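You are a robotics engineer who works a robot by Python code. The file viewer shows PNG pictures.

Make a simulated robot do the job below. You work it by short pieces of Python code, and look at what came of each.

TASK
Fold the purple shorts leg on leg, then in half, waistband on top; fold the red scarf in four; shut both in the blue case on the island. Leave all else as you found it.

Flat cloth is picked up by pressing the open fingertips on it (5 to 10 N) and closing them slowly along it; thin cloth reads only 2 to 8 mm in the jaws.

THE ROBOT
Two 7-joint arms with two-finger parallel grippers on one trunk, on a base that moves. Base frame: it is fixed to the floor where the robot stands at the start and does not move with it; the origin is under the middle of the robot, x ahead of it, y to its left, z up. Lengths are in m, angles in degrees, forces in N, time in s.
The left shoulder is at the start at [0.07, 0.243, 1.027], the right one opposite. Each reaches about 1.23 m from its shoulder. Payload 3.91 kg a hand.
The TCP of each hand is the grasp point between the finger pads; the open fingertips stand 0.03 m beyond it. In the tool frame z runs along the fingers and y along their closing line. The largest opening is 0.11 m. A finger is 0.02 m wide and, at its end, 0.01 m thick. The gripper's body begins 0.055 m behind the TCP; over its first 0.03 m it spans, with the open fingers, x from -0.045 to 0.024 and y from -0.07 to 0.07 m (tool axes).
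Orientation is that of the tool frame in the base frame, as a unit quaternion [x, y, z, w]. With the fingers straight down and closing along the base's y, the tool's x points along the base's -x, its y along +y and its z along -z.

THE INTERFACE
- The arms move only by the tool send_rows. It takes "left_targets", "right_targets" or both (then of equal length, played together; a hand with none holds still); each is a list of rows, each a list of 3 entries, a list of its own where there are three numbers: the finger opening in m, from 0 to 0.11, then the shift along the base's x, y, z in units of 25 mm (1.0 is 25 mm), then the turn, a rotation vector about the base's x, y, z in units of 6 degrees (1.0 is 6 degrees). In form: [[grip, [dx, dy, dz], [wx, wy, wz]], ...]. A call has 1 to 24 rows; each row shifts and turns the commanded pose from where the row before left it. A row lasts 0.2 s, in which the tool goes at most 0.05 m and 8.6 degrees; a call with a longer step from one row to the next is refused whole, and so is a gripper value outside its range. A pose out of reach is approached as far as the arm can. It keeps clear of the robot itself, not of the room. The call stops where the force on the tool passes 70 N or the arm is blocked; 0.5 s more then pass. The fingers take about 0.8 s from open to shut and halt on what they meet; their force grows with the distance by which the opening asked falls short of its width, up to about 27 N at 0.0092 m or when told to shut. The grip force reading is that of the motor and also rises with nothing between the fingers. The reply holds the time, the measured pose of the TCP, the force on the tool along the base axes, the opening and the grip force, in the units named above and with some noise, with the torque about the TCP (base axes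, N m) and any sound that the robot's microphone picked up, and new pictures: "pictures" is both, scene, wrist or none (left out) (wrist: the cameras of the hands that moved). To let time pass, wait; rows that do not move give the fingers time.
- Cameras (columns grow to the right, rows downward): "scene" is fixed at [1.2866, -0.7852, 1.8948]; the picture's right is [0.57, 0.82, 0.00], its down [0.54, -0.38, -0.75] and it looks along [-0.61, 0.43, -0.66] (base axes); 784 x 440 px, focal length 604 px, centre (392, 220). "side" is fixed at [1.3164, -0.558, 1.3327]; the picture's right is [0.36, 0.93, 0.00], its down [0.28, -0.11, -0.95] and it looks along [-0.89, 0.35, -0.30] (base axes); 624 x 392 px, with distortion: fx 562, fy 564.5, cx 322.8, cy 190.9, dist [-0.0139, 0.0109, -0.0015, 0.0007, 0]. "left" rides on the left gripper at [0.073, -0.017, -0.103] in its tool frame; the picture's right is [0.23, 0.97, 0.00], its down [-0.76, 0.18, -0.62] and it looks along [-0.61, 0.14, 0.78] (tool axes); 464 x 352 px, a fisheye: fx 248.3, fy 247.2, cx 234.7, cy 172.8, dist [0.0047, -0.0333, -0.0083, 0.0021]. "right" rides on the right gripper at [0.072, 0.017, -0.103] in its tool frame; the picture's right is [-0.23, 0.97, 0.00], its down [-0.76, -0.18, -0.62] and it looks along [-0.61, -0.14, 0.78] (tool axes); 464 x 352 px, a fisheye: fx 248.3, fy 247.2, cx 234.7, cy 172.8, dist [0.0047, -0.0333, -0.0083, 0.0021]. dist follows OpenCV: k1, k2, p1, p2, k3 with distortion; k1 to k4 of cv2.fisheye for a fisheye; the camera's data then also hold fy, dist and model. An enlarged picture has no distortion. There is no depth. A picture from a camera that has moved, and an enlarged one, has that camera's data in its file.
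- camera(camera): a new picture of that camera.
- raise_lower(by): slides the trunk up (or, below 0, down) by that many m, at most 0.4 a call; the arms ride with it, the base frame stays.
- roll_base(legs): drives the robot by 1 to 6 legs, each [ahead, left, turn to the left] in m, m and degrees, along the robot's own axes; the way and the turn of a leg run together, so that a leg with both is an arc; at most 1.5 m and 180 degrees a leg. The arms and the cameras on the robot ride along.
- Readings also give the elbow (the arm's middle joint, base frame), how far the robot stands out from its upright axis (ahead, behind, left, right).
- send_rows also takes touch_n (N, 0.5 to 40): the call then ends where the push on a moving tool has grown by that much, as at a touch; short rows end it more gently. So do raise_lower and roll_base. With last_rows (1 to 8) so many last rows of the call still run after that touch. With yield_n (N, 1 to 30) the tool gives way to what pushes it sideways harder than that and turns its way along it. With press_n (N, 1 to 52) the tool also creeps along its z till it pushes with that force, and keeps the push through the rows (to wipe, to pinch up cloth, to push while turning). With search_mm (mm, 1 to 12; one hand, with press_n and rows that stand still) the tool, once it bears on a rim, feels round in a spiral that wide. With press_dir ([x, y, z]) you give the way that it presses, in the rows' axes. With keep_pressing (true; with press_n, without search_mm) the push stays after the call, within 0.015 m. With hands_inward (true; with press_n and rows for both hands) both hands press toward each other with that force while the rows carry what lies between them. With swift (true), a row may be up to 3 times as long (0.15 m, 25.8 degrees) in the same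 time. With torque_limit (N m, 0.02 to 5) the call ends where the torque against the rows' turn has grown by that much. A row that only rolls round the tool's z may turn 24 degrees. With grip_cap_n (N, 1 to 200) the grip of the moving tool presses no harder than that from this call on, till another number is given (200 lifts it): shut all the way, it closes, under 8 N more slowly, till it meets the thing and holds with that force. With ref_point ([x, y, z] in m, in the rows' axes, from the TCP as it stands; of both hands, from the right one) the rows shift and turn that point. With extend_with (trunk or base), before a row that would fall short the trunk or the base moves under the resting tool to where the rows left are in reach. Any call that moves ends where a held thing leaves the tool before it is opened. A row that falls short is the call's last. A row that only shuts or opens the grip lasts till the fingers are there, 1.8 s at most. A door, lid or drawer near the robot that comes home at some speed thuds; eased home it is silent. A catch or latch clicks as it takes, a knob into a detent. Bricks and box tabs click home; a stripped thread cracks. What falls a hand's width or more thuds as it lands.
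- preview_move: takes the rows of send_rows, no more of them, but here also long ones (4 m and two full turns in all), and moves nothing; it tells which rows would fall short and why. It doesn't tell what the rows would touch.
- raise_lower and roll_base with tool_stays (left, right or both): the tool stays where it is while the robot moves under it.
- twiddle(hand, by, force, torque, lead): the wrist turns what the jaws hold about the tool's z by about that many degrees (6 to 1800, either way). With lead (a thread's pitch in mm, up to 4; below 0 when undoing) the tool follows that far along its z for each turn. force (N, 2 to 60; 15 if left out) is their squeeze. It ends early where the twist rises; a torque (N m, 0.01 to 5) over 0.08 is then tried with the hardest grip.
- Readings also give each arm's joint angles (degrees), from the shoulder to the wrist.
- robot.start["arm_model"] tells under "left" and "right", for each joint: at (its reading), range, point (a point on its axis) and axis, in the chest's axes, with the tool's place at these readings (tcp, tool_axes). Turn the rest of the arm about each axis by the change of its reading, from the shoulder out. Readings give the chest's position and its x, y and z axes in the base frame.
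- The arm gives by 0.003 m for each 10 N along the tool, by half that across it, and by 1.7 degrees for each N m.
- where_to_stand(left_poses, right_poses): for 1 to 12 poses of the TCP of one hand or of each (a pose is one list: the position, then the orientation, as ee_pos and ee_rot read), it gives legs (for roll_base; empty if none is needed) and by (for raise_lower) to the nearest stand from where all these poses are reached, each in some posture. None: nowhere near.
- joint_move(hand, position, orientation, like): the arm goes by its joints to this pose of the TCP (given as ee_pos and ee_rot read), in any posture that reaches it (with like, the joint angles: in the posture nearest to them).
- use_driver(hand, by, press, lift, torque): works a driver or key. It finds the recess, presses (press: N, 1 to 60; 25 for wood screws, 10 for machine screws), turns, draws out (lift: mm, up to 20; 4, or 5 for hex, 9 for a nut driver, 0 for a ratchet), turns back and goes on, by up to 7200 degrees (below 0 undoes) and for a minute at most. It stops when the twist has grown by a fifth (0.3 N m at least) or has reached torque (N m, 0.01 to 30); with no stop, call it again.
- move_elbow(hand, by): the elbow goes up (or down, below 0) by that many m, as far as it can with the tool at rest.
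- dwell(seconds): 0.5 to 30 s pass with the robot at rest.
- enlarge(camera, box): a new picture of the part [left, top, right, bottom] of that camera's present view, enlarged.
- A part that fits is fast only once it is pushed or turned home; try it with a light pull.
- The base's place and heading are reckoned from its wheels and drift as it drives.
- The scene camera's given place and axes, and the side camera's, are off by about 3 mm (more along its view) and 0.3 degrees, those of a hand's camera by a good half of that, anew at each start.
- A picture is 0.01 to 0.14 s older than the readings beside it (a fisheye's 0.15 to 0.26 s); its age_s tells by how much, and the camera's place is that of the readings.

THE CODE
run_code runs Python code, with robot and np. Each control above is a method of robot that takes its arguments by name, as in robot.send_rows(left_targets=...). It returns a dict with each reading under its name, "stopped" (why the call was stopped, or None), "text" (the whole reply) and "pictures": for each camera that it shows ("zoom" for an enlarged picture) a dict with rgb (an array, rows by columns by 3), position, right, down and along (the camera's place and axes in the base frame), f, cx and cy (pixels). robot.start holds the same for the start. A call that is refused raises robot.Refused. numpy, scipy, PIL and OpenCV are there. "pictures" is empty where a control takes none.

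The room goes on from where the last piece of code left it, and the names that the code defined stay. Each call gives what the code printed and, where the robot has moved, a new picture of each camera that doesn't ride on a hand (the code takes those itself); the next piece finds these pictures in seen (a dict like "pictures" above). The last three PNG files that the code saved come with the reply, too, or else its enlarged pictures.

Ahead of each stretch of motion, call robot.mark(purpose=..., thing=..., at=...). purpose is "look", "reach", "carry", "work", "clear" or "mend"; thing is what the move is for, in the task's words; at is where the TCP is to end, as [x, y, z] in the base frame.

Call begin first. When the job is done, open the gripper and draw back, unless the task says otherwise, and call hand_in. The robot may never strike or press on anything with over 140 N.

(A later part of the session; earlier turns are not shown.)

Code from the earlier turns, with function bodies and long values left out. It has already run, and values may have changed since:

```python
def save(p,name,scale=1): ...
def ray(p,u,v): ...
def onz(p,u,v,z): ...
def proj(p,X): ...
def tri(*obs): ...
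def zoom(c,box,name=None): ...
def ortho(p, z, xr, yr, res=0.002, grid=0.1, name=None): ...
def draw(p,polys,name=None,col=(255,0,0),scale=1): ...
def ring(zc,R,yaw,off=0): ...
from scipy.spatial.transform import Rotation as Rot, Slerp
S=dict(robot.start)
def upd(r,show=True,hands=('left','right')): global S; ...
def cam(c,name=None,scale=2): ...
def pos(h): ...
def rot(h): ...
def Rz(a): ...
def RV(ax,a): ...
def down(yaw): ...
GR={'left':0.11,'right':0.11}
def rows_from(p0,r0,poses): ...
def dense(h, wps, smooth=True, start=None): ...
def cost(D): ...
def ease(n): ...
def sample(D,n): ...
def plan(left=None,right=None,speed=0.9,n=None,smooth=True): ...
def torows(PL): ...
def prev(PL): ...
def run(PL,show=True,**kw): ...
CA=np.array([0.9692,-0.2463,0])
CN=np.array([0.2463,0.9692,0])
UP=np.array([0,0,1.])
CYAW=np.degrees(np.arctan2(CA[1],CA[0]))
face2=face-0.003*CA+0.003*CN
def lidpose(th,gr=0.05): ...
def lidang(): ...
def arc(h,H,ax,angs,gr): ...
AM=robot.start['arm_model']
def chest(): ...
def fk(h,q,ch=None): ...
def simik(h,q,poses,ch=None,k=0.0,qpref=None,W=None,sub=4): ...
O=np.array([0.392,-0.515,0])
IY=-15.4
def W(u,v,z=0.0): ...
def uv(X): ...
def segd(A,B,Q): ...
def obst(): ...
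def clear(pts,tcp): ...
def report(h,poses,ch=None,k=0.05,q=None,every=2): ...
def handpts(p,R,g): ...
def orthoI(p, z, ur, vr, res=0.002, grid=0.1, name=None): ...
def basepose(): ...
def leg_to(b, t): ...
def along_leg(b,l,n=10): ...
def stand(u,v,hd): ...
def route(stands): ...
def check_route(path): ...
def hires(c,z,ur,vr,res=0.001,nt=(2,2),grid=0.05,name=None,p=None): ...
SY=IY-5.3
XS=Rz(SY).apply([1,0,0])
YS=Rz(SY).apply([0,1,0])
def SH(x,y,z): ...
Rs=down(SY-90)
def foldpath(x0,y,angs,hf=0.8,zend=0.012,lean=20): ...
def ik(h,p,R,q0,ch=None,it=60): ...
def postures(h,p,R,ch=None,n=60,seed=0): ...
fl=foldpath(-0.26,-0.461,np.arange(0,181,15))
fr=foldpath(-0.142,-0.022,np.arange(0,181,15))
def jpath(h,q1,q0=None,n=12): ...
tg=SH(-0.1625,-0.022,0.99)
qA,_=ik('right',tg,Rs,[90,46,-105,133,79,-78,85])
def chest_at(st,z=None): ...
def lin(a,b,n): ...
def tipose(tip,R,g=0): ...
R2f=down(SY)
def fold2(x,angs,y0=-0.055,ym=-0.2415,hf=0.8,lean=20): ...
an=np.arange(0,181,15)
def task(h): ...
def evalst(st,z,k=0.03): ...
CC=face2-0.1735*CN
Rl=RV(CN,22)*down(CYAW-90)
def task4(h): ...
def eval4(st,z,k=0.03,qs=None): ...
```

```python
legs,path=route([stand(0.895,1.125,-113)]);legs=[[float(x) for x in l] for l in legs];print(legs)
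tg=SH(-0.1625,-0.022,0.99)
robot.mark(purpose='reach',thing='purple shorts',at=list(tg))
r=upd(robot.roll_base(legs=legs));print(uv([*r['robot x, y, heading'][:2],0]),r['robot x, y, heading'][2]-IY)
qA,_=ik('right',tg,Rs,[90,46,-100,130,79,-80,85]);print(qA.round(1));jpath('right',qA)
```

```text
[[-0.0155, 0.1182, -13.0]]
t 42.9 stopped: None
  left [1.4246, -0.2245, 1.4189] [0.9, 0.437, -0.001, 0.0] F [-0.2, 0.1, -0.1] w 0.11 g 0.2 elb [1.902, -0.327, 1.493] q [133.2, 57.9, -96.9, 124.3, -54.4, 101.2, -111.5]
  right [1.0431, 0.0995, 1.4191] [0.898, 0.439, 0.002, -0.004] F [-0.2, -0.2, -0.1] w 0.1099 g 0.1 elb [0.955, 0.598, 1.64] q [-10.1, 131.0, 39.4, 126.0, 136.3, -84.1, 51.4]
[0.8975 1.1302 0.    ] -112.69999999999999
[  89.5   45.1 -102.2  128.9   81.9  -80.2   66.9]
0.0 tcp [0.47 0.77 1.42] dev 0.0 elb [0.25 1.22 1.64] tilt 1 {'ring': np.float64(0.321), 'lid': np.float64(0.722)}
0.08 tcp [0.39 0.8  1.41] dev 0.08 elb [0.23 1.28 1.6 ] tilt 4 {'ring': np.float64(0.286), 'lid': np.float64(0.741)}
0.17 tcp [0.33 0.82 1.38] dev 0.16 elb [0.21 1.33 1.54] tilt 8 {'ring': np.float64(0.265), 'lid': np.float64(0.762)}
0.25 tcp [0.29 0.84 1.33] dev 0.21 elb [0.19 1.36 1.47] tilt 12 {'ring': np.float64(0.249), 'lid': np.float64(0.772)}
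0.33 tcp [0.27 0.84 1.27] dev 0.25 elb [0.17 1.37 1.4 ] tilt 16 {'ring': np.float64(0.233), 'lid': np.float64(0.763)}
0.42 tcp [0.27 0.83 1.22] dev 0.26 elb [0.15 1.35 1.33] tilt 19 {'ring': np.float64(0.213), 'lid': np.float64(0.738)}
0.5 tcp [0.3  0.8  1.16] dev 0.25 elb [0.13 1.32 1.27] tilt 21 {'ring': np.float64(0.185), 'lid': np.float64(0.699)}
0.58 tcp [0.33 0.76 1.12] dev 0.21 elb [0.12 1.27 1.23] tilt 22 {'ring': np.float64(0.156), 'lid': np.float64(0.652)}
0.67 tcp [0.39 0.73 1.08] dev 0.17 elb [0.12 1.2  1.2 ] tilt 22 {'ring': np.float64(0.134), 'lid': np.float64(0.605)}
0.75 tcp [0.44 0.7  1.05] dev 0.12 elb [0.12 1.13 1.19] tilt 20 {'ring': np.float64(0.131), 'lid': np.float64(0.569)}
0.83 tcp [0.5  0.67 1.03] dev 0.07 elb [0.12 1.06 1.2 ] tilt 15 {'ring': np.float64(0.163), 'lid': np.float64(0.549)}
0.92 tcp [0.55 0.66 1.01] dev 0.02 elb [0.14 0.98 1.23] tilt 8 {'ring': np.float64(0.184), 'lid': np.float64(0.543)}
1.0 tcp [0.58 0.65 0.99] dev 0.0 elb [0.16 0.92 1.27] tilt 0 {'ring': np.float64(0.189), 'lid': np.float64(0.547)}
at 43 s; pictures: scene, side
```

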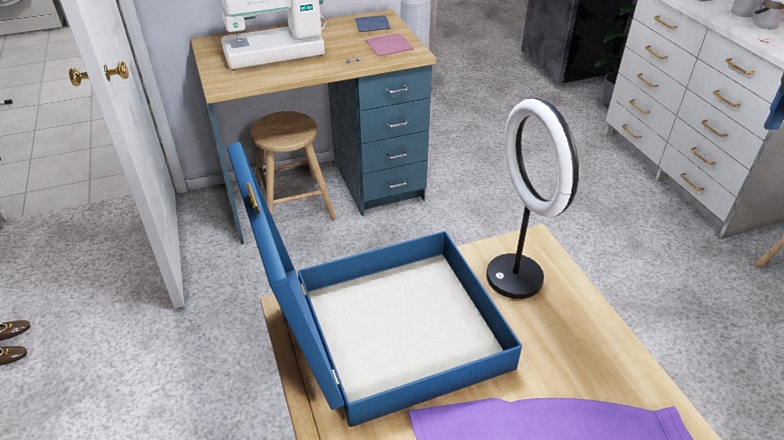

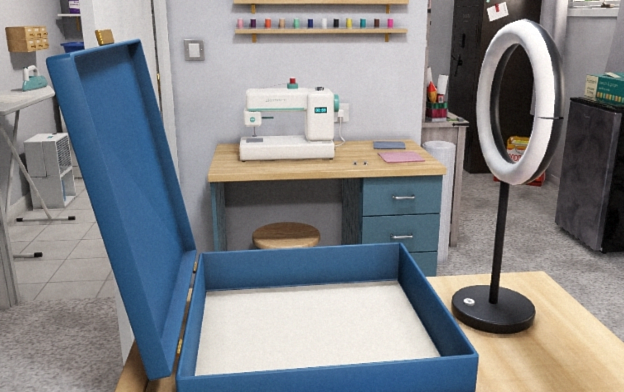

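```python
tg=SH(-0.1625,-0.022,1.04)
qA,_=ik('right',tg,Rs,[95,46,-100,130,82,-83,67])
robot.mark(purpose='reach',thing='purple shorts',at=list(tg))
try:
    r=upd(robot.joint_move(hand='right',position=[float(x) for x in tg],orientation=[float(x) for x in Rs.as_quat()],like=[float(x) for x in qA]))
    print(uv(r['right_elbow']))
except robot.Refused as e: print('refused',e)
```

```text
t 50.5 stopped: None
  left [1.4239, -0.2235, 1.4189] [0.9, 0.437, -0.001, 0.0] F [0.0, -0.1, -0.2] w 0.11 g 0.1 elb [1.904, -0.326, 1.494] q [133.4, 58.1, -97.0, 124.7, -54.4, 101.1, -111.2]
  right [1.1218, -0.0399, 1.04] [0.822, 0.57, -0.001, 0.0] F [0.1, 0.3, 0.2] w 0.1099 g 0.0 elb [0.788, 0.333, 1.285] q [91.4, 45.5, -97.4, 130.9, 86.0, -84.5, 67.8]
[0.1566 0.9227 1.285 ]
at 50 s; pictures: scene, side
```

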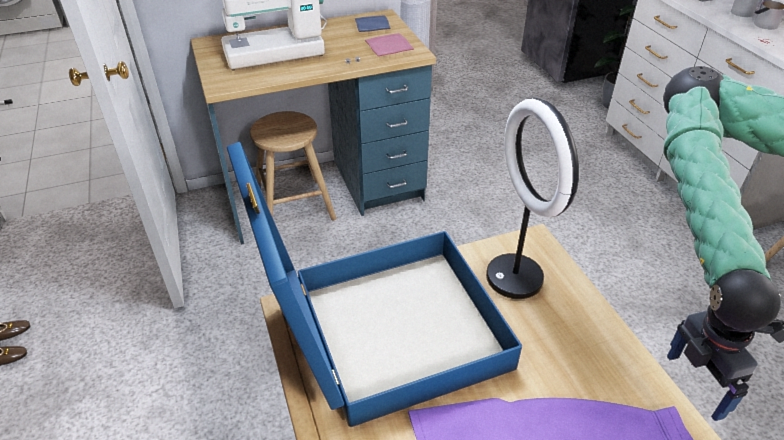

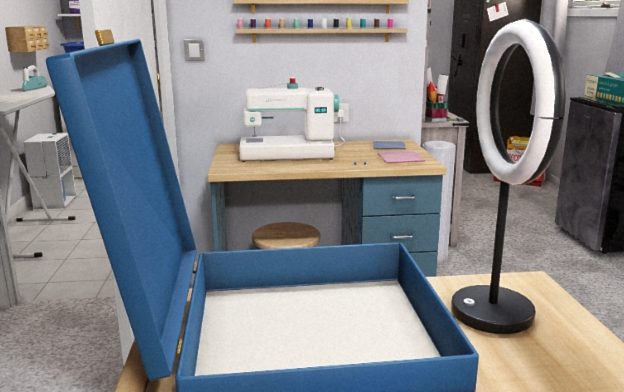

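```python
A,_=hires('left',0.883,(0.3,1.25),(0.1,0.75),0.001,(3,2),name='o1.png')
PL=plan(left=[(SH(-0.20,-0.40,1.12),Rs,0.06),(SH(-0.275,-0.461,1.0),Rs,0.045)],right=[(SH(-0.1625,-0.022,0.98),Rs,0.045)])
prev({'left':PL['left'][1::2]+[PL['left'][-1]]+fl,'right':PL['right'][1::2]+[PL['right'][-1]]+fr})
robot.mark(purpose='reach',thing='purple shorts',at=list(PL['left'][-1][0]))
r=run(PL)
hires('left',0.883,(0.3,0.55),(0.1,0.35),0.0004,(1,1),grid=0.02,name='o2.png')
hires('right',0.883,(0.48,0.73),(0.5,0.75),0.0004,(1,1),grid=0.02,name='o3.png');
```

```text
n 23 every row is in reach
t 55.6 stopped: None
  left [0.8591, -0.4099, 1.0001] [0.824, 0.566, 0.001, -0.001] F [-0.3, -0.1, -0.3] w 0.0464 g 0.0 elb [1.347, -0.28, 1.29] q [92.5, 0.9, -108.9, 44.6, -74.9, 78.2, -121.0]
  right [1.1223, -0.0408, 0.9795] [0.824, 0.567, 0.004, 0.003] F [0.0, 0.2, 0.0] w 0.044 g 0.1 elb [0.79, 0.326, 1.251] q [87.0, 44.7, -100.0, 129.9, 80.3, -81.9, 68.8]
  > left joints allow a turn about the tool's z of: [50.0, -300.0]
  > right joints allow a turn about the tool's z of: [100.0, -240.0]
at 56 s; pictures: scene, side, o1.png, o2.png, o3.png
```

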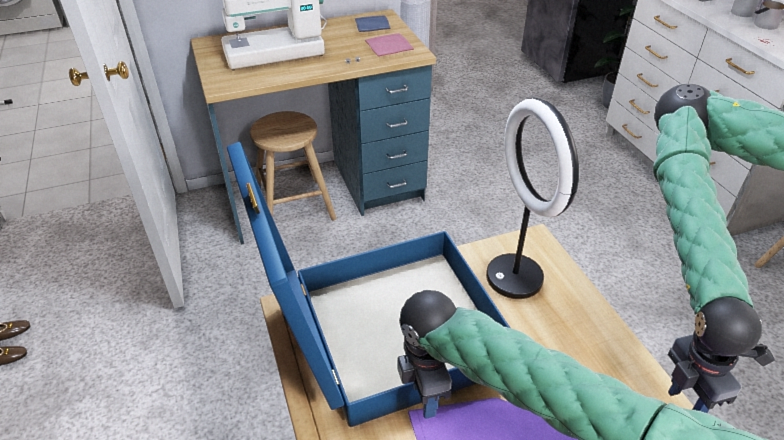

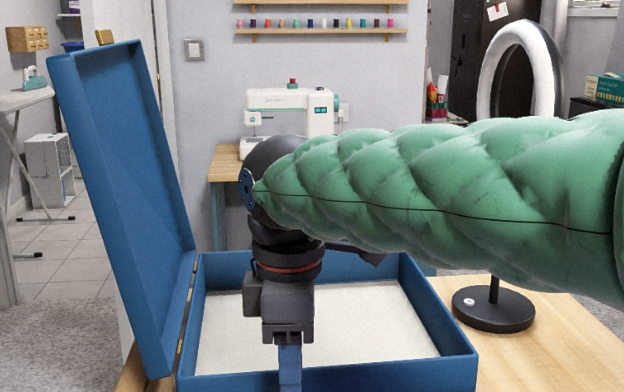

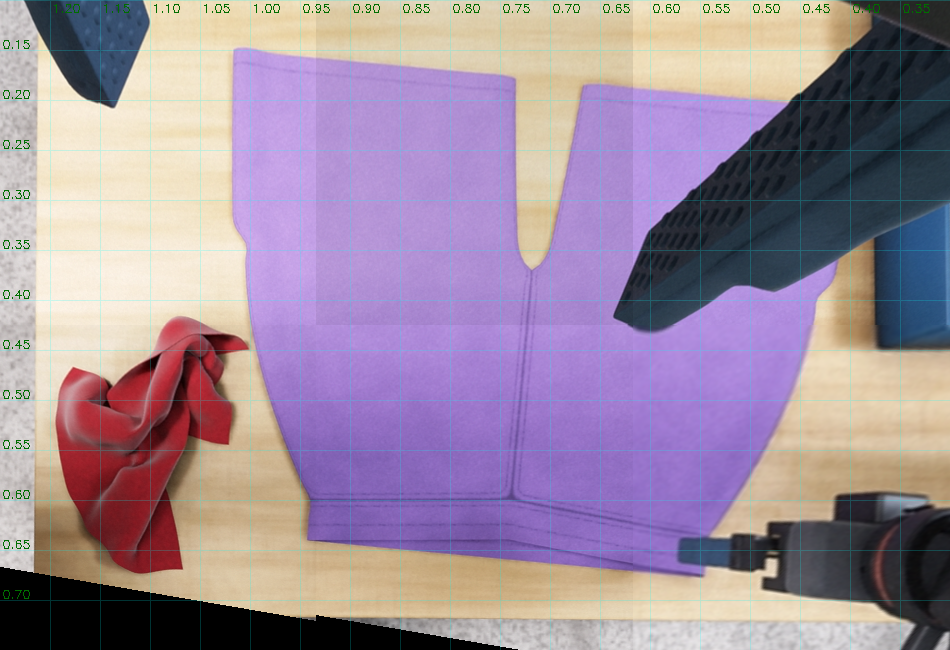

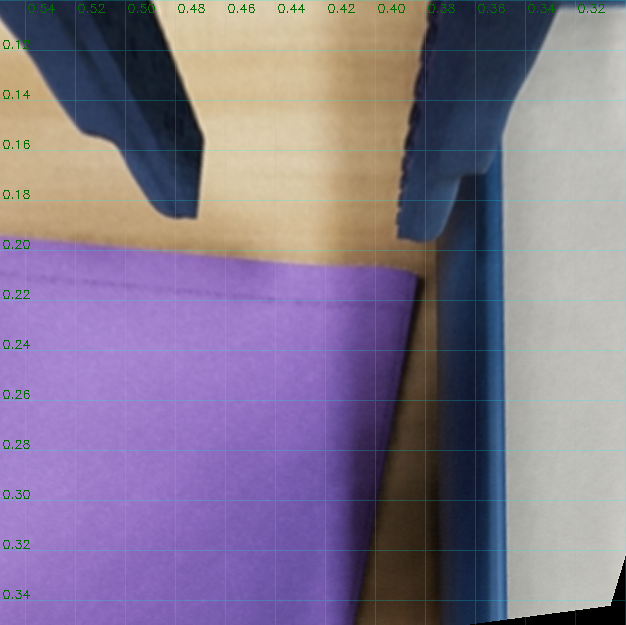

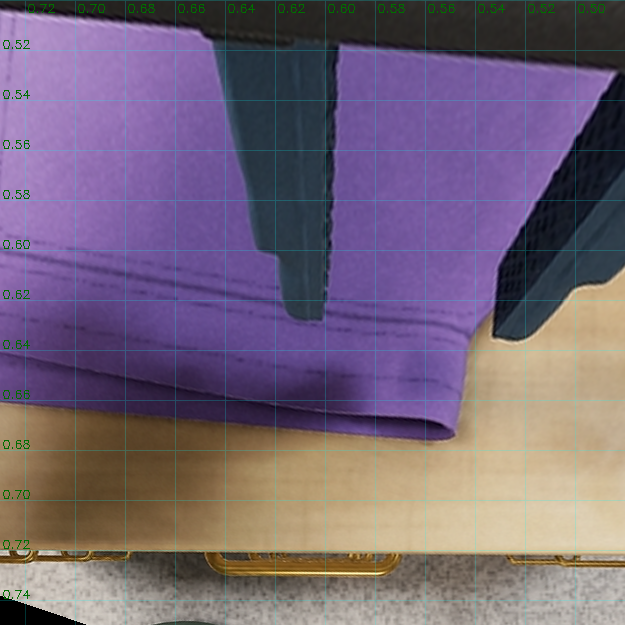

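```python
def pinch(hs,w0,drift,press=7,nwait=5,nclose=8,show=True,**kw):
    # drift: dict hand -> total TCP shift while closing
    T={}
    for h in hs:
        rows=[[w0,[0,0,0],[0,0,0]] for _ in range(nwait)]
        ws=np.linspace(w0,0,nclose+1)[1:];d=np.array(drift[h])/0.025/nclose
        for w_ in ws: rows.append([round(float(w_),4),[float(x) for x in d],[0,0,0]])
        rows+=[[0.0,[0,0,0],[0,0,0]]]*2
        T[h+'_targets']=rows;GR[h]=0.0
    return upd(robot.send_rows(**T,press_n=press,**kw),show,hs)
gl=W(0.4220,0.229,0.926);gr_=W(0.579,0.646,0.926)
robot.mark(purpose='reach',thing='purple shorts',at=list(gl))
r=run(plan(left=[(gl,Rs,0.045)],right=[(gr_,Rs,0.045)],speed=0.5))
robot.mark(purpose='work',thing='purple shorts',at=list(gl+0.019*XS-0.014*UP))
r=pinch(('left','right'),0.045,{'left':0.019*XS,'right':0.019*XS})
print(uv(pos('left')),uv(pos('right')))
zoom('left',[150,70,330,230],'z1.png');zoom('right',[140,70,320,230],'z2.png');zoom('scene',[370,350,500,440],'z3.png');
```

```text
t 57.2 stopped: None
  left [0.8597, -0.4061, 0.9261] [0.821, 0.571, -0.001, 0.001] F [-0.3, -0.1, -0.1] w 0.0464 g 0.1 elb [1.34, -0.273, 1.247] q [88.1, -0.2, -110.0, 42.4, -76.7, 74.6, -121.0]
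  right [1.1218, -0.0454, 0.9265] [0.822, 0.57, -0.003, -0.004] F [0.5, 0.0, 0.2] w 0.0439 g 0.0 elb [0.794, 0.315, 1.226] q [84.1, 43.3, -103.2, 127.7, 75.1, -79.7, 68.7]
  > left joints allow a turn about the tool's z of: [40.0, -300.0]
  > right joints allow a turn about the tool's z of: [110.0, -240.0]
t 60.3 stopped: None
  left [0.8767, -0.412, 0.913] [0.821, 0.571, 0.0, 0.001] F [-1.2, 1.7, 7.9] w 0.0083 g 21.6 elb [1.354, -0.285, 1.243] q [87.7, 1.8, -110.3, 45.0, -77.4, 73.6, -120.4]
  right [1.1383, -0.0524, 0.9143] [0.822, 0.569, -0.003, -0.003] F [-3.0, 0.2, 6.9] w 0.0087 g 25.0 elb [0.8, 0.297, 1.215] q [82.7, 41.2, -103.2, 127.0, 73.7, -79.7, 70.5]
  > left joints allow a turn about the tool's z of: [50.0, -300.0]
  > right joints allow a turn about the tool's z of: [120.0, -240.0]
[0.4399 0.228  0.913 ] [0.5967 0.6442 0.9143]
at 60 s; pictures: scene, side, z1.png, z2.png, z3.png
```

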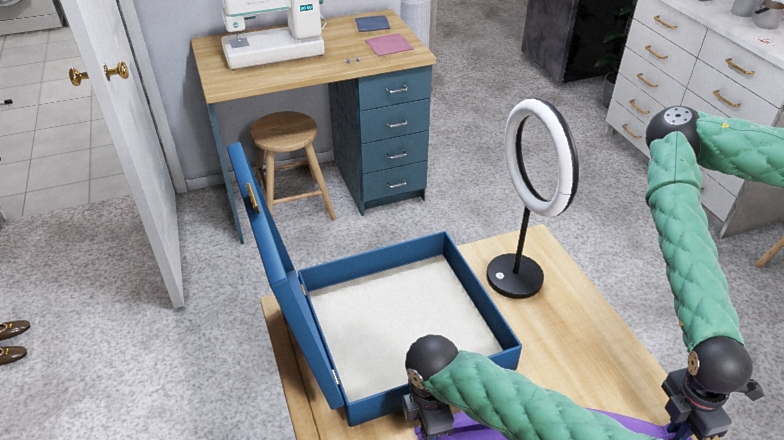

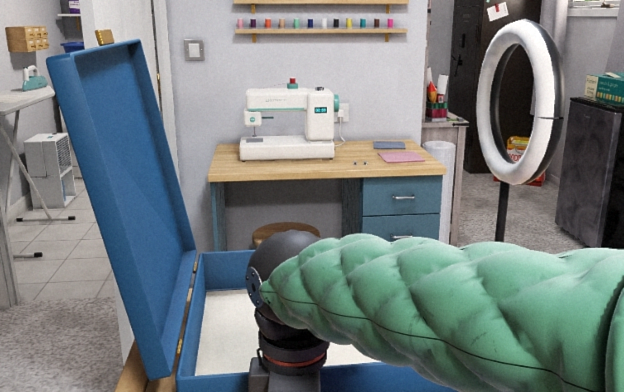

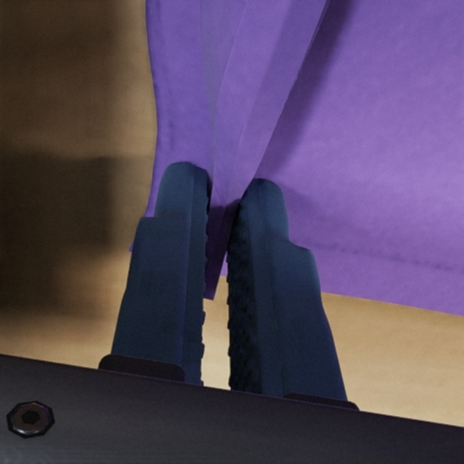

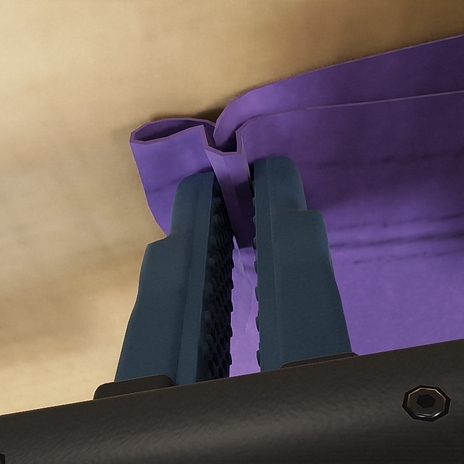

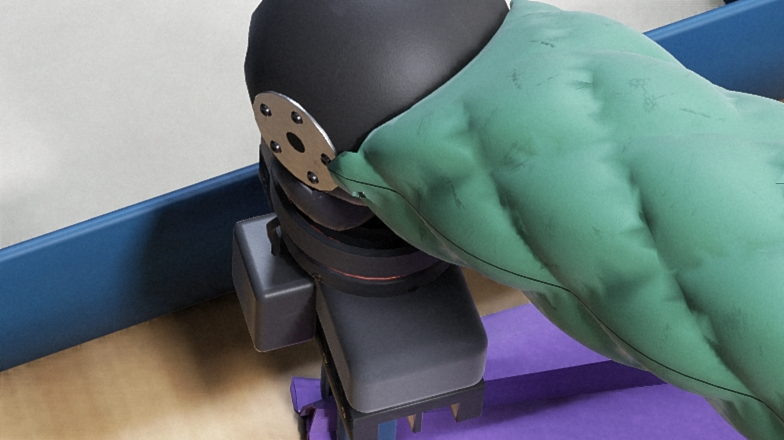

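```python
C0=W(0.743,0.6585)
def sh(X): d=np.array(X)-C0;return np.array([d@XS,d@YS,X[2]]).round(4)
sl_,sr_=sh(pos('left')),sh(pos('right'));print(sl_,sr_)
ZT0=0.914
an=ease(19)*158
PL={'left':foldpath(sl_[0],sl_[1],an,hf=0.78,zend=0.018),'right':foldpath(sr_[0],sr_[1],an,hf=0.80,zend=0.018)}
robot.mark(purpose='work',thing='purple shorts',at=list(PL['left'][-1][0]))
r=run(PL);print(uv(r['right_elbow']),sh(pos('left')),sh(pos('right')))
cam('left','z1.png');cam('right','z2.png');
```

```text
[-0.262  -0.4566  0.913 ] [-0.1444 -0.0278  0.9143]
t 65.3 stopped: None
  left [1.3613, -0.5948, 1.0013] [0.812, 0.56, -0.094, -0.137] F [0.2, 0.2, -0.4] w 0.0041 g 27.2 elb [1.862, -0.389, 1.295] q [95.2, 59.0, -106.6, 89.8, -73.5, 63.9, -137.2]
  right [1.4088, -0.1535, 0.968] [0.811, 0.56, -0.096, -0.136] F [0.1, -0.8, -0.1] w 0.0086 g 24.8 elb [1.006, -0.011, 1.262] q [89.2, 1.3, -103.6, 115.0, 84.9, -97.1, 97.1]
  > left joints allow a turn about the tool's z of: [30.0, -320.0]
  > right joints allow a turn about the tool's z of: [80.0, -260.0]
[0.4581 0.649  1.262 ] [ 0.2559 -0.4563  1.0013] [ 0.1444 -0.0267  0.968 ]
at 65 s; pictures: scene, side, z1.png, z2.png
```

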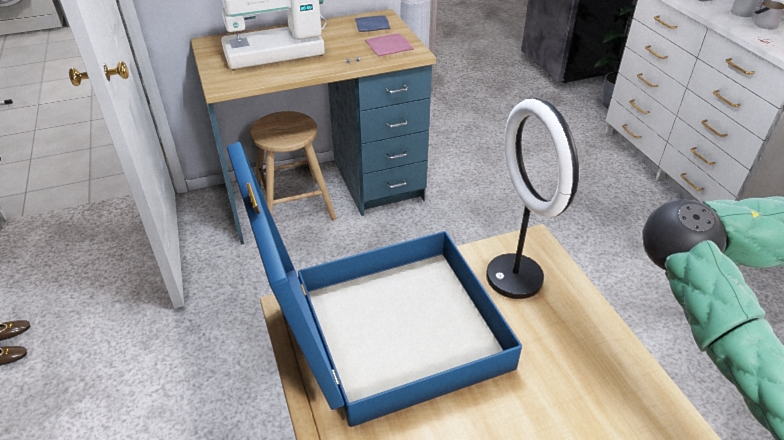

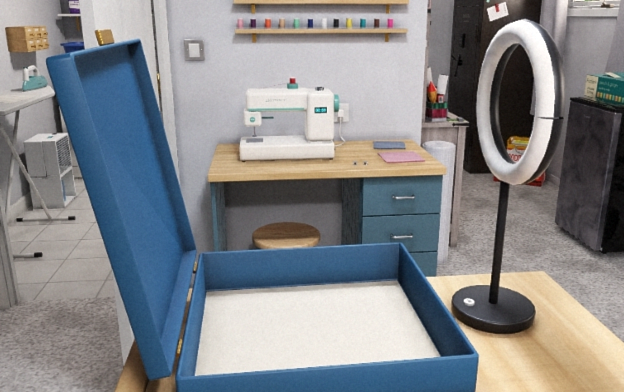

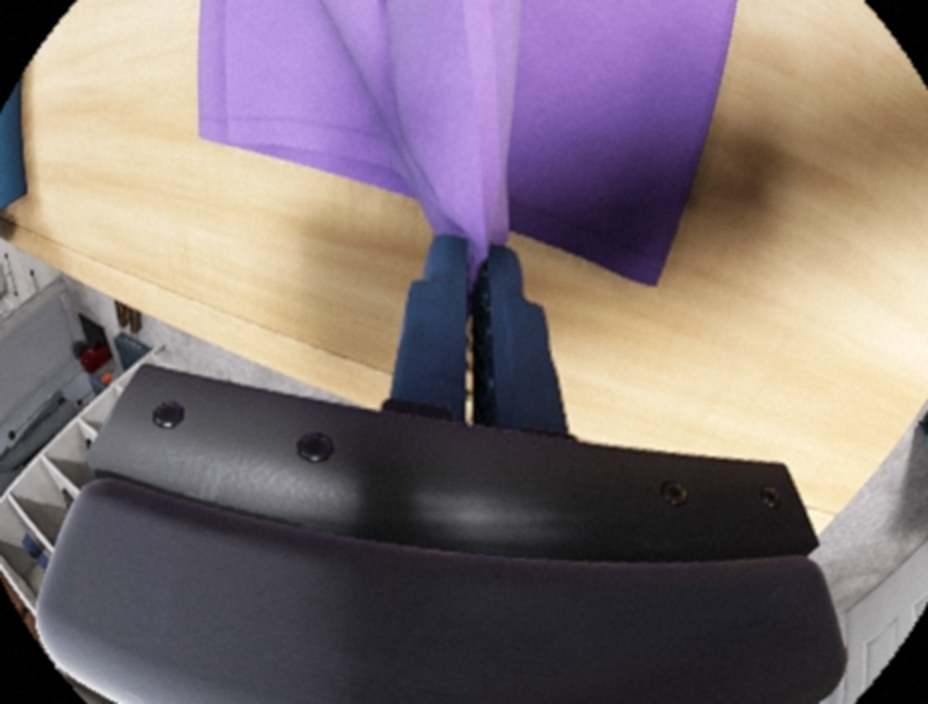

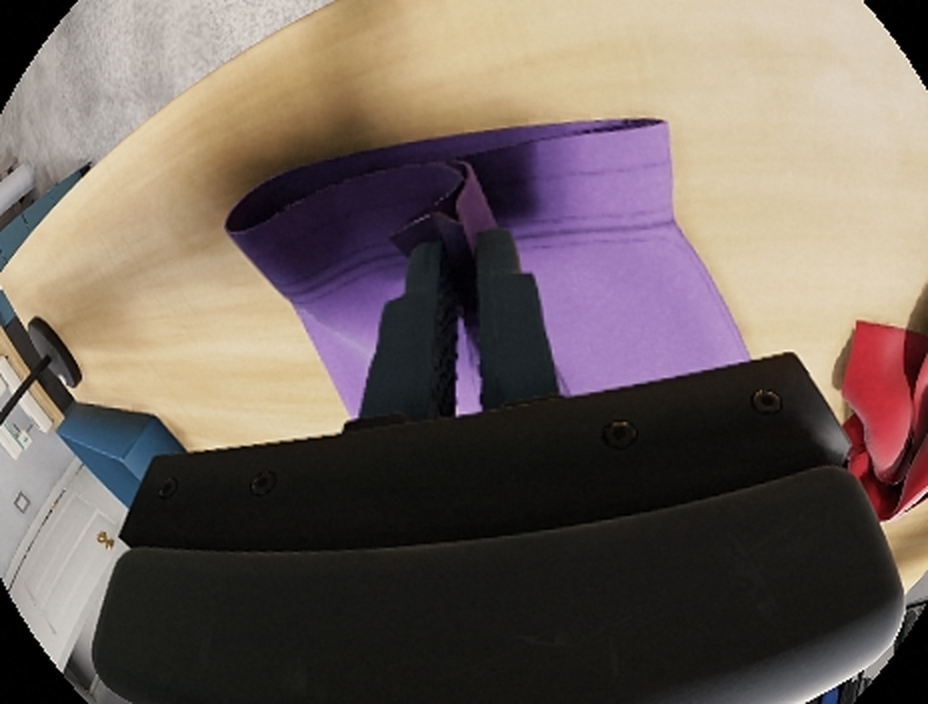

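```python
hires('left',0.885,(0.66,1.1),(0.08,0.42),0.0006,(2,2),grid=0.02,name='o1.png')
hires('right',0.885,(0.68,1.02),(0.48,0.72),0.0005,(2,1),grid=0.02,name='o2.png')
zoom('right',[100,40,350,220],'z2.png');
```

```text
at 65 s; pictures: o1.png, o2.png, z2.png
```

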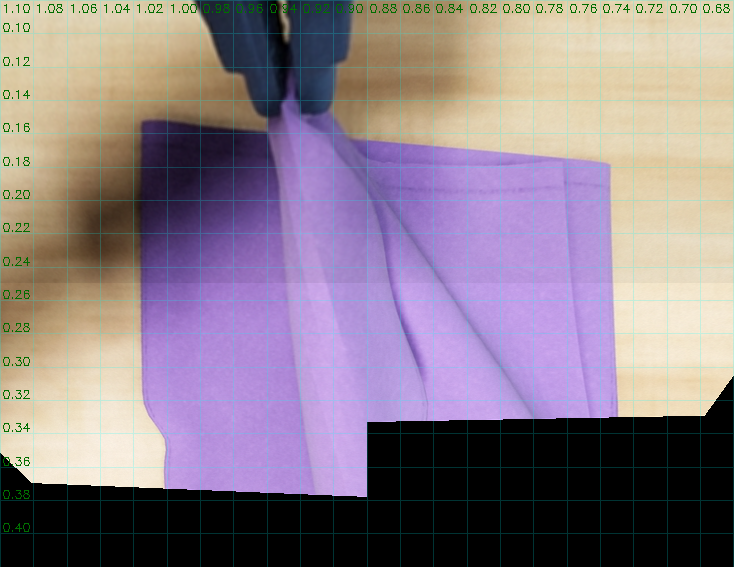

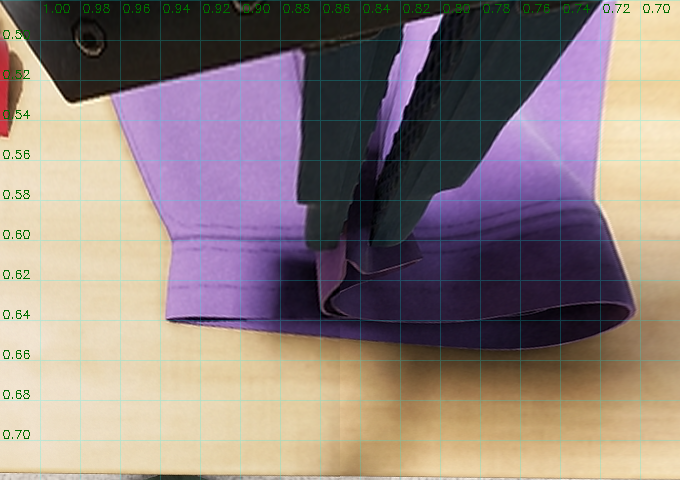

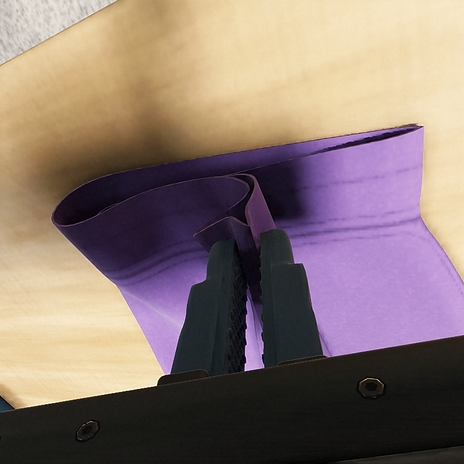

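```python
Rlean=RV(YS,20)*Rs
pl=tipose(SH(0.250,-0.458,0.900),Rlean);pr=tipose(SH(0.140,-0.026,0.903),Rlean)
robot.mark(purpose='work',thing='purple shorts',at=list(pl[0]))
PL=plan(left=[pl],right=[pr],speed=0.4)
for h,p in(('left',pl),('right',pr)):
    PL[h]+=[(p[0],p[1],0.02),(p[0]+0.003*UP,p[1],0.04)]
r=run(PL)
cam('left','z1.png');cam('right','z2.png');
```

```text
t 67.5 stopped: None
  left [1.365, -0.5989, 0.931] [0.808, 0.562, -0.1, -0.145] F [0.5, -1.6, 0.0] w 0.0401 g 0.0 elb [1.854, -0.391, 1.269] q [89.5, 58.2, -107.0, 87.2, -73.7, 58.3, -139.9]
  right [1.414, -0.1549, 0.934] [0.81, 0.56, -0.098, -0.142] F [0.1, 0.1, 0.3] w 0.0397 g 0.1 elb [1.0159, -0.017, 1.245] q [87.2, 0.0, -106.5, 113.1, 82.6, -95.8, 97.1]
  > left joints allow a turn about the tool's z of: [30.0, -320.0]
  > right joints allow a turn about the tool's z of: [80.0, -260.0]
at 68 s; pictures: scene, side, z1.png, z2.png
```

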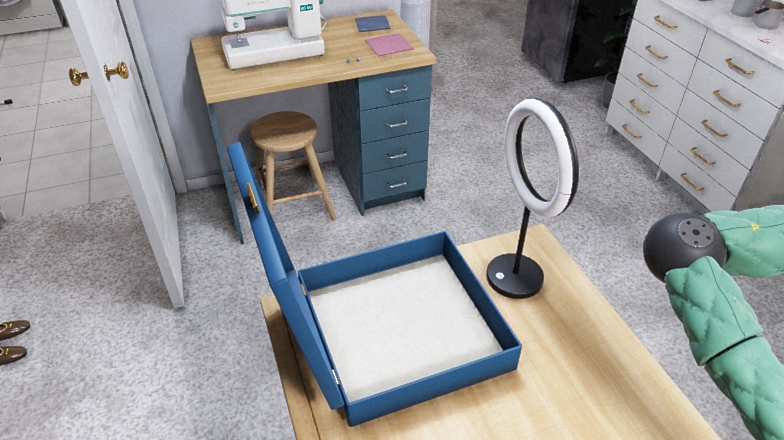

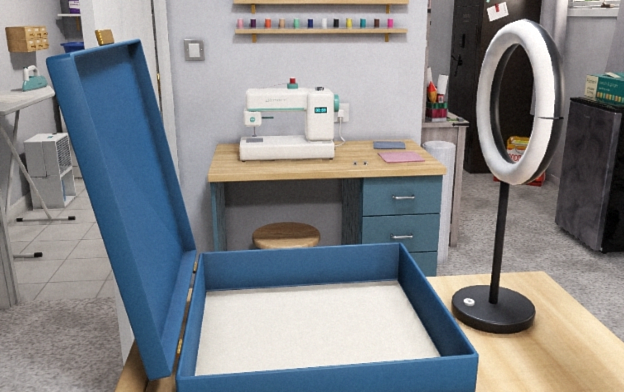

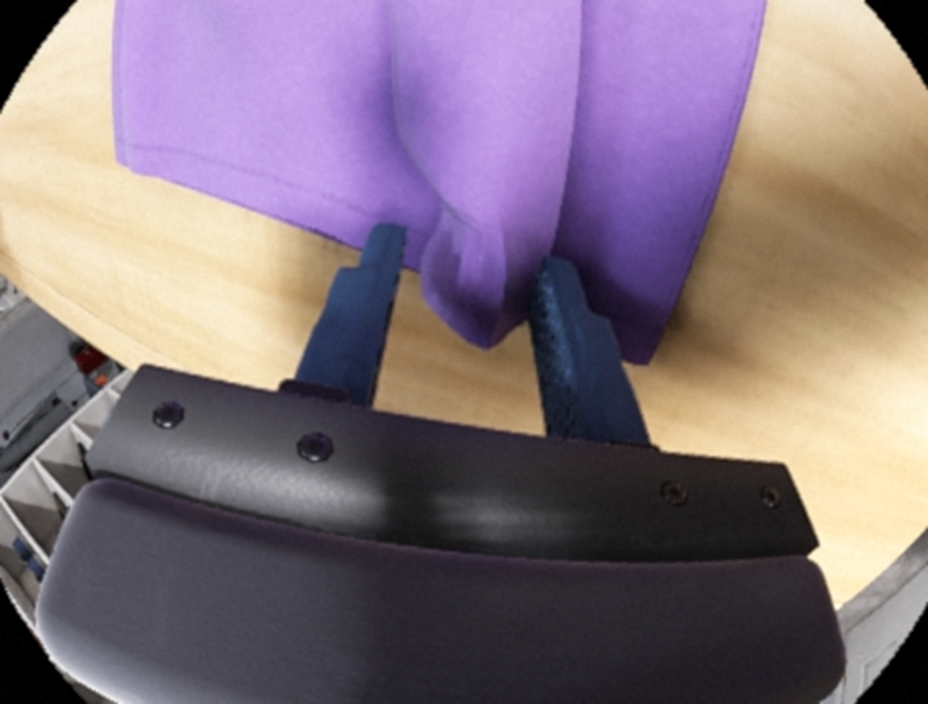

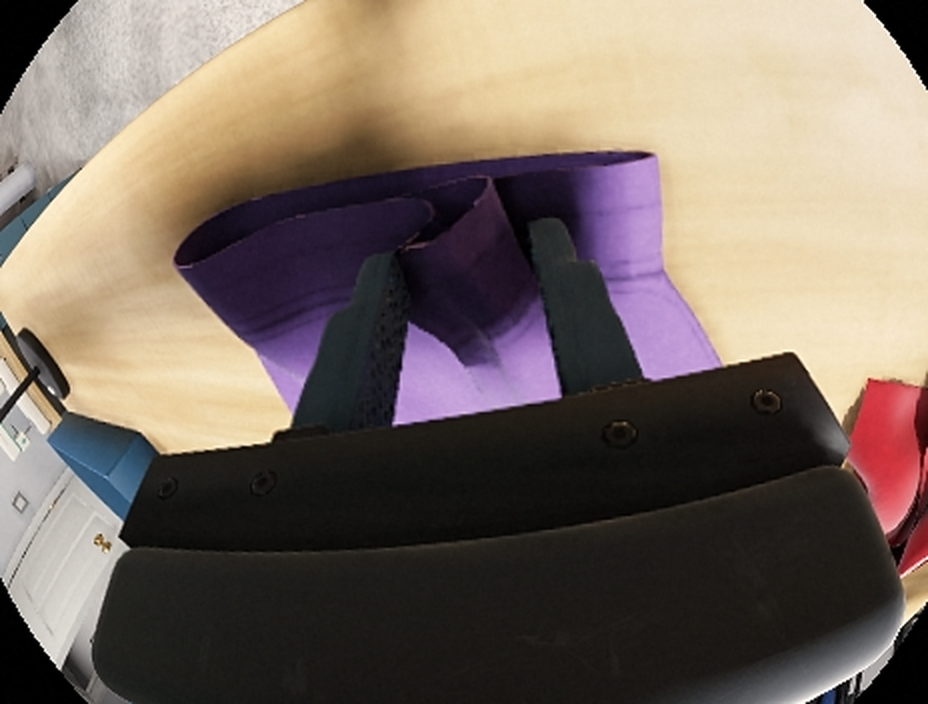

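```python
zoom('left',[150,40,350,220],'z1.png');zoom('right',[150,50,350,220],'z2.png');
hires('left',0.89,(0.70,1.06),(0.10,0.36),0.0005,(2,2),grid=0.02,name='o1.png');
```

```text
at 68 s; pictures: z1.png, z2.png, o1.png
```

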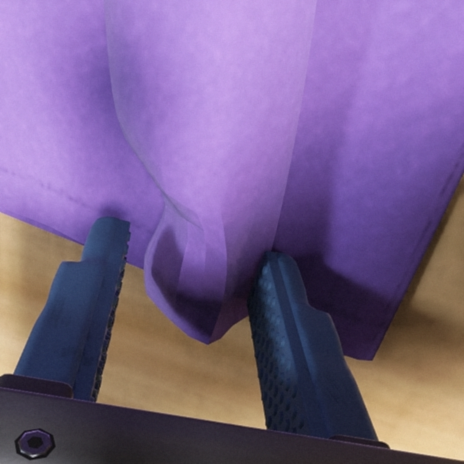

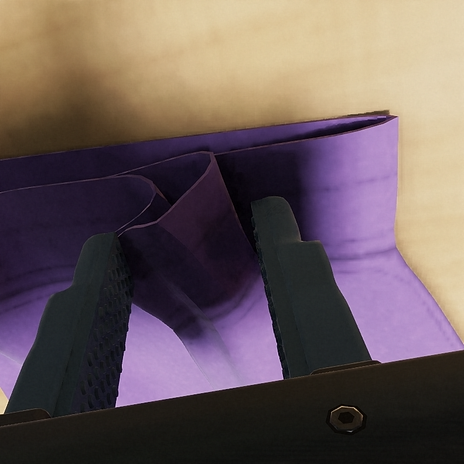

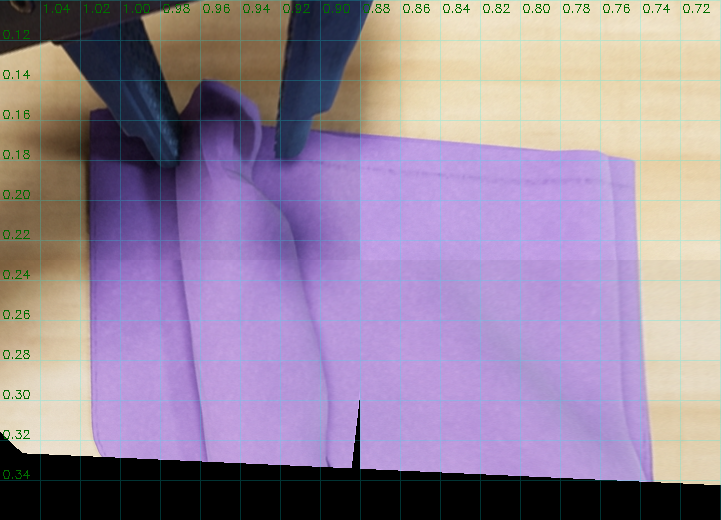

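```python
def fingerpose(tip,R,g,side):
    # pose that puts the inner face of the finger on tool side (+1/-1 along tool y) at tip
    return (np.array(tip)-R.apply([0,side*g/2,0.03]),R,g)
print(Rs.apply([0,1,0])@XS)
Rm=RV(YS,-8)*Rs
wl=[fingerpose(SH(0.232,-0.456,0.897),Rs,0.05,-1),fingerpose(SH(0.275,-0.456,0.895),Rm,0.06,-1),fingerpose(SH(0.325,-0.456,0.897),Rm,0.06,-1),fingerpose(SH(0.335,-0.45,0.935),Rm,0.06,-1)]
wr=[fingerpose(SH(0.122,-0.026,0.903),Rs,0.045,-1),fingerpose(SH(0.16,-0.026,0.898),Rm,0.05,-1),fingerpose(SH(0.205,-0.026,0.898),Rm,0.05,-1),fingerpose(SH(0.212,-0.026,0.94),Rm,0.05,-1)]
PL=plan(left=wl,right=wr,speed=0.45,smooth=0.15)
print(len(PL['left']),[sh(p+R.apply([0,-g_/2,0.03]))[[0,2]].round(3).tolist() for p,R,g_ in PL['left']])
robot.mark(purpose='mend',thing='purple shorts',at=list(wl[-1][0]))
r=run(PL)
cam('left','z1.png');cam('right','z2.png');
```

```text
1.0
13 [[0.232, 0.909], [0.232, 0.907], [0.232, 0.905], [0.232, 0.902], [0.232, 0.9], [0.232, 0.897], [0.25, 0.896], [0.27, 0.895], [0.292, 0.896], [0.314, 0.897], [0.328, 0.91], [0.333, 0.926], [0.335, 0.935]]
t 70.7 stopped: None
  left [1.4613, -0.6255, 0.9684] [0.822, 0.565, 0.04, 0.059] F [-0.2, 0.5, -0.2] w 0.0591 g 0.0 elb [1.864, -0.387, 1.32] q [100.2, 58.9, -117.0, 90.3, -90.9, 77.4, -131.7]
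  right [1.4915, -0.1839, 0.9735] [0.82, 0.568, 0.04, 0.055] F [0.1, 0.3, 0.1] w 0.0496 g 0.0 elb [0.998, 0.002, 1.198] q [81.6, 2.9, -96.6, 115.3, 78.2, -79.5, 95.6]
  > left joints allow a turn about the tool's z of: [30.0, -300.0]
  > right joints allow a turn about the tool's z of: [80.0, -260.0]
at 71 s; pictures: scene, side, z1.png, z2.png
```

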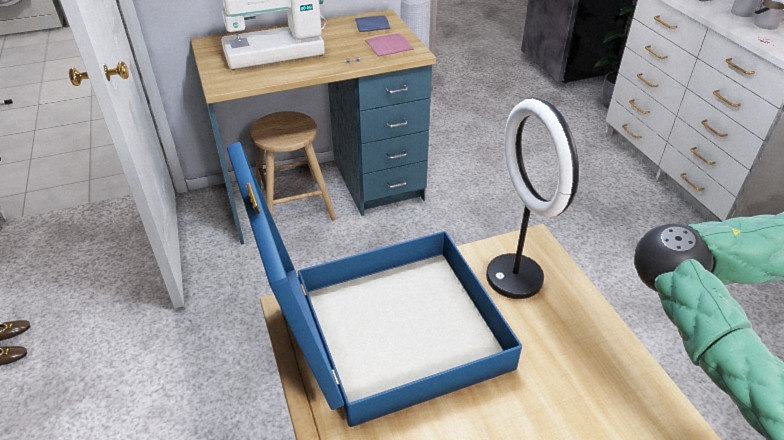

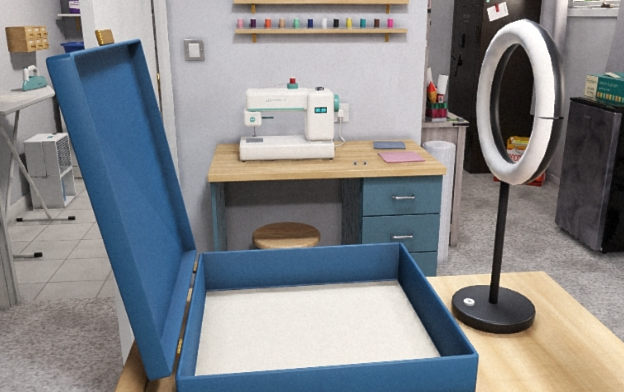

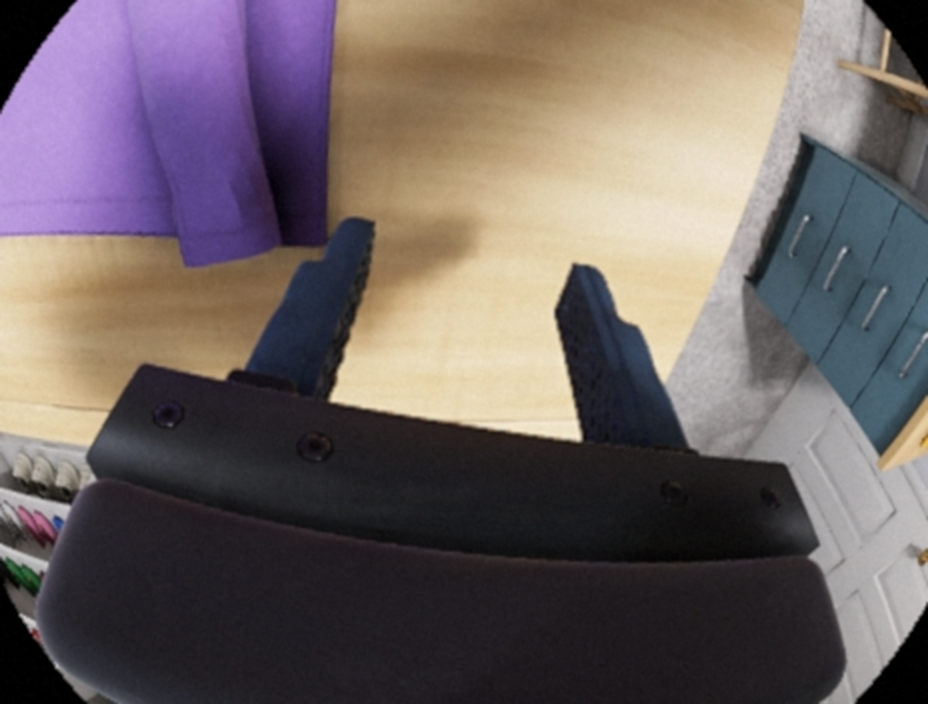

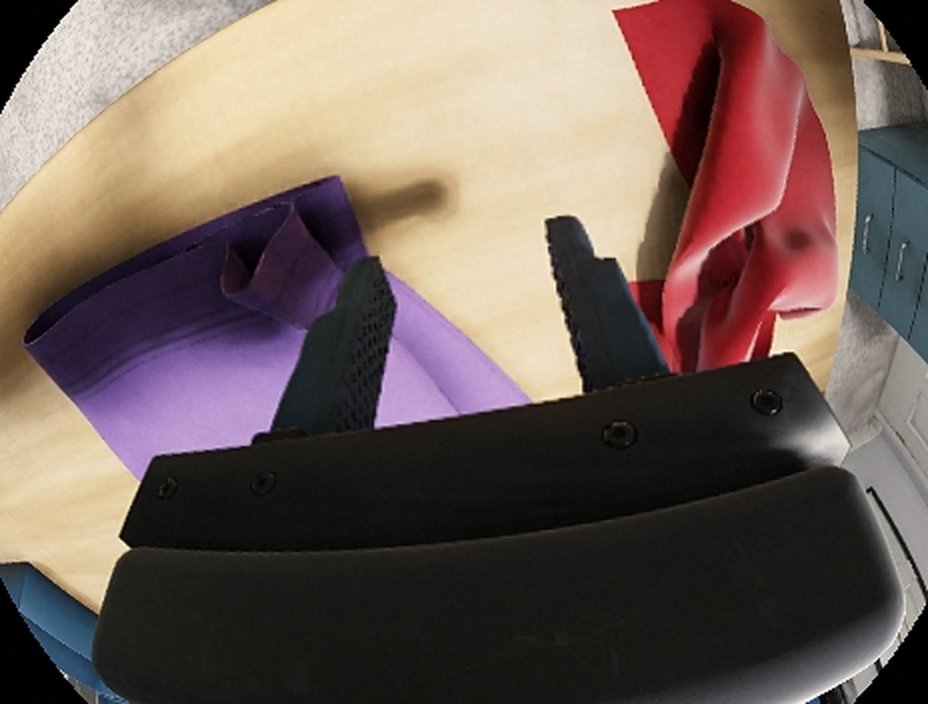

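```python
PL=plan(left=[(W(0.97,0.35,1.07),Rs,0.06)],right=[(W(0.91,0.62,1.12),Rs,0.06)],speed=0.7)
robot.mark(purpose='reach',thing='purple shorts',at=list(PL['left'][-1][0]))
r=run(PL)
hires('left',0.89,(0.66,1.1),(0.1,0.5),0.0006,(2,2),grid=0.02,name='o1.png')
hires('right',0.89,(0.66,1.1),(0.3,0.7),0.0006,(2,2),grid=0.02,name='o2.png')
cam('right','z2.png');
```

```text
t 72.7 stopped: None
  left [1.4201, -0.4353, 1.0707] [0.822, 0.569, -0.003, 0.001] F [-0.1, -0.3, -0.4] w 0.0591 g 0.0 elb [1.915, -0.365, 1.348] q [107.8, 64.2, -113.0, 115.6, -86.9, 80.1, -112.8]
  right [1.434, -0.1591, 1.1205] [0.822, 0.569, 0.0, 0.002] F [0.2, 0.2, 0.0] w 0.0596 g 0.0 elb [0.965, 0.021, 1.306] q [92.5, 6.9, -87.8, 119.8, 92.6, -90.8, 95.3]
  > left joints allow a turn about the tool's z of: [50.0, -280.0]
  > right joints allow a turn about the tool's z of: [80.0, -260.0]
at 73 s; pictures: scene, side, o1.png, o2.png, z2.png
```

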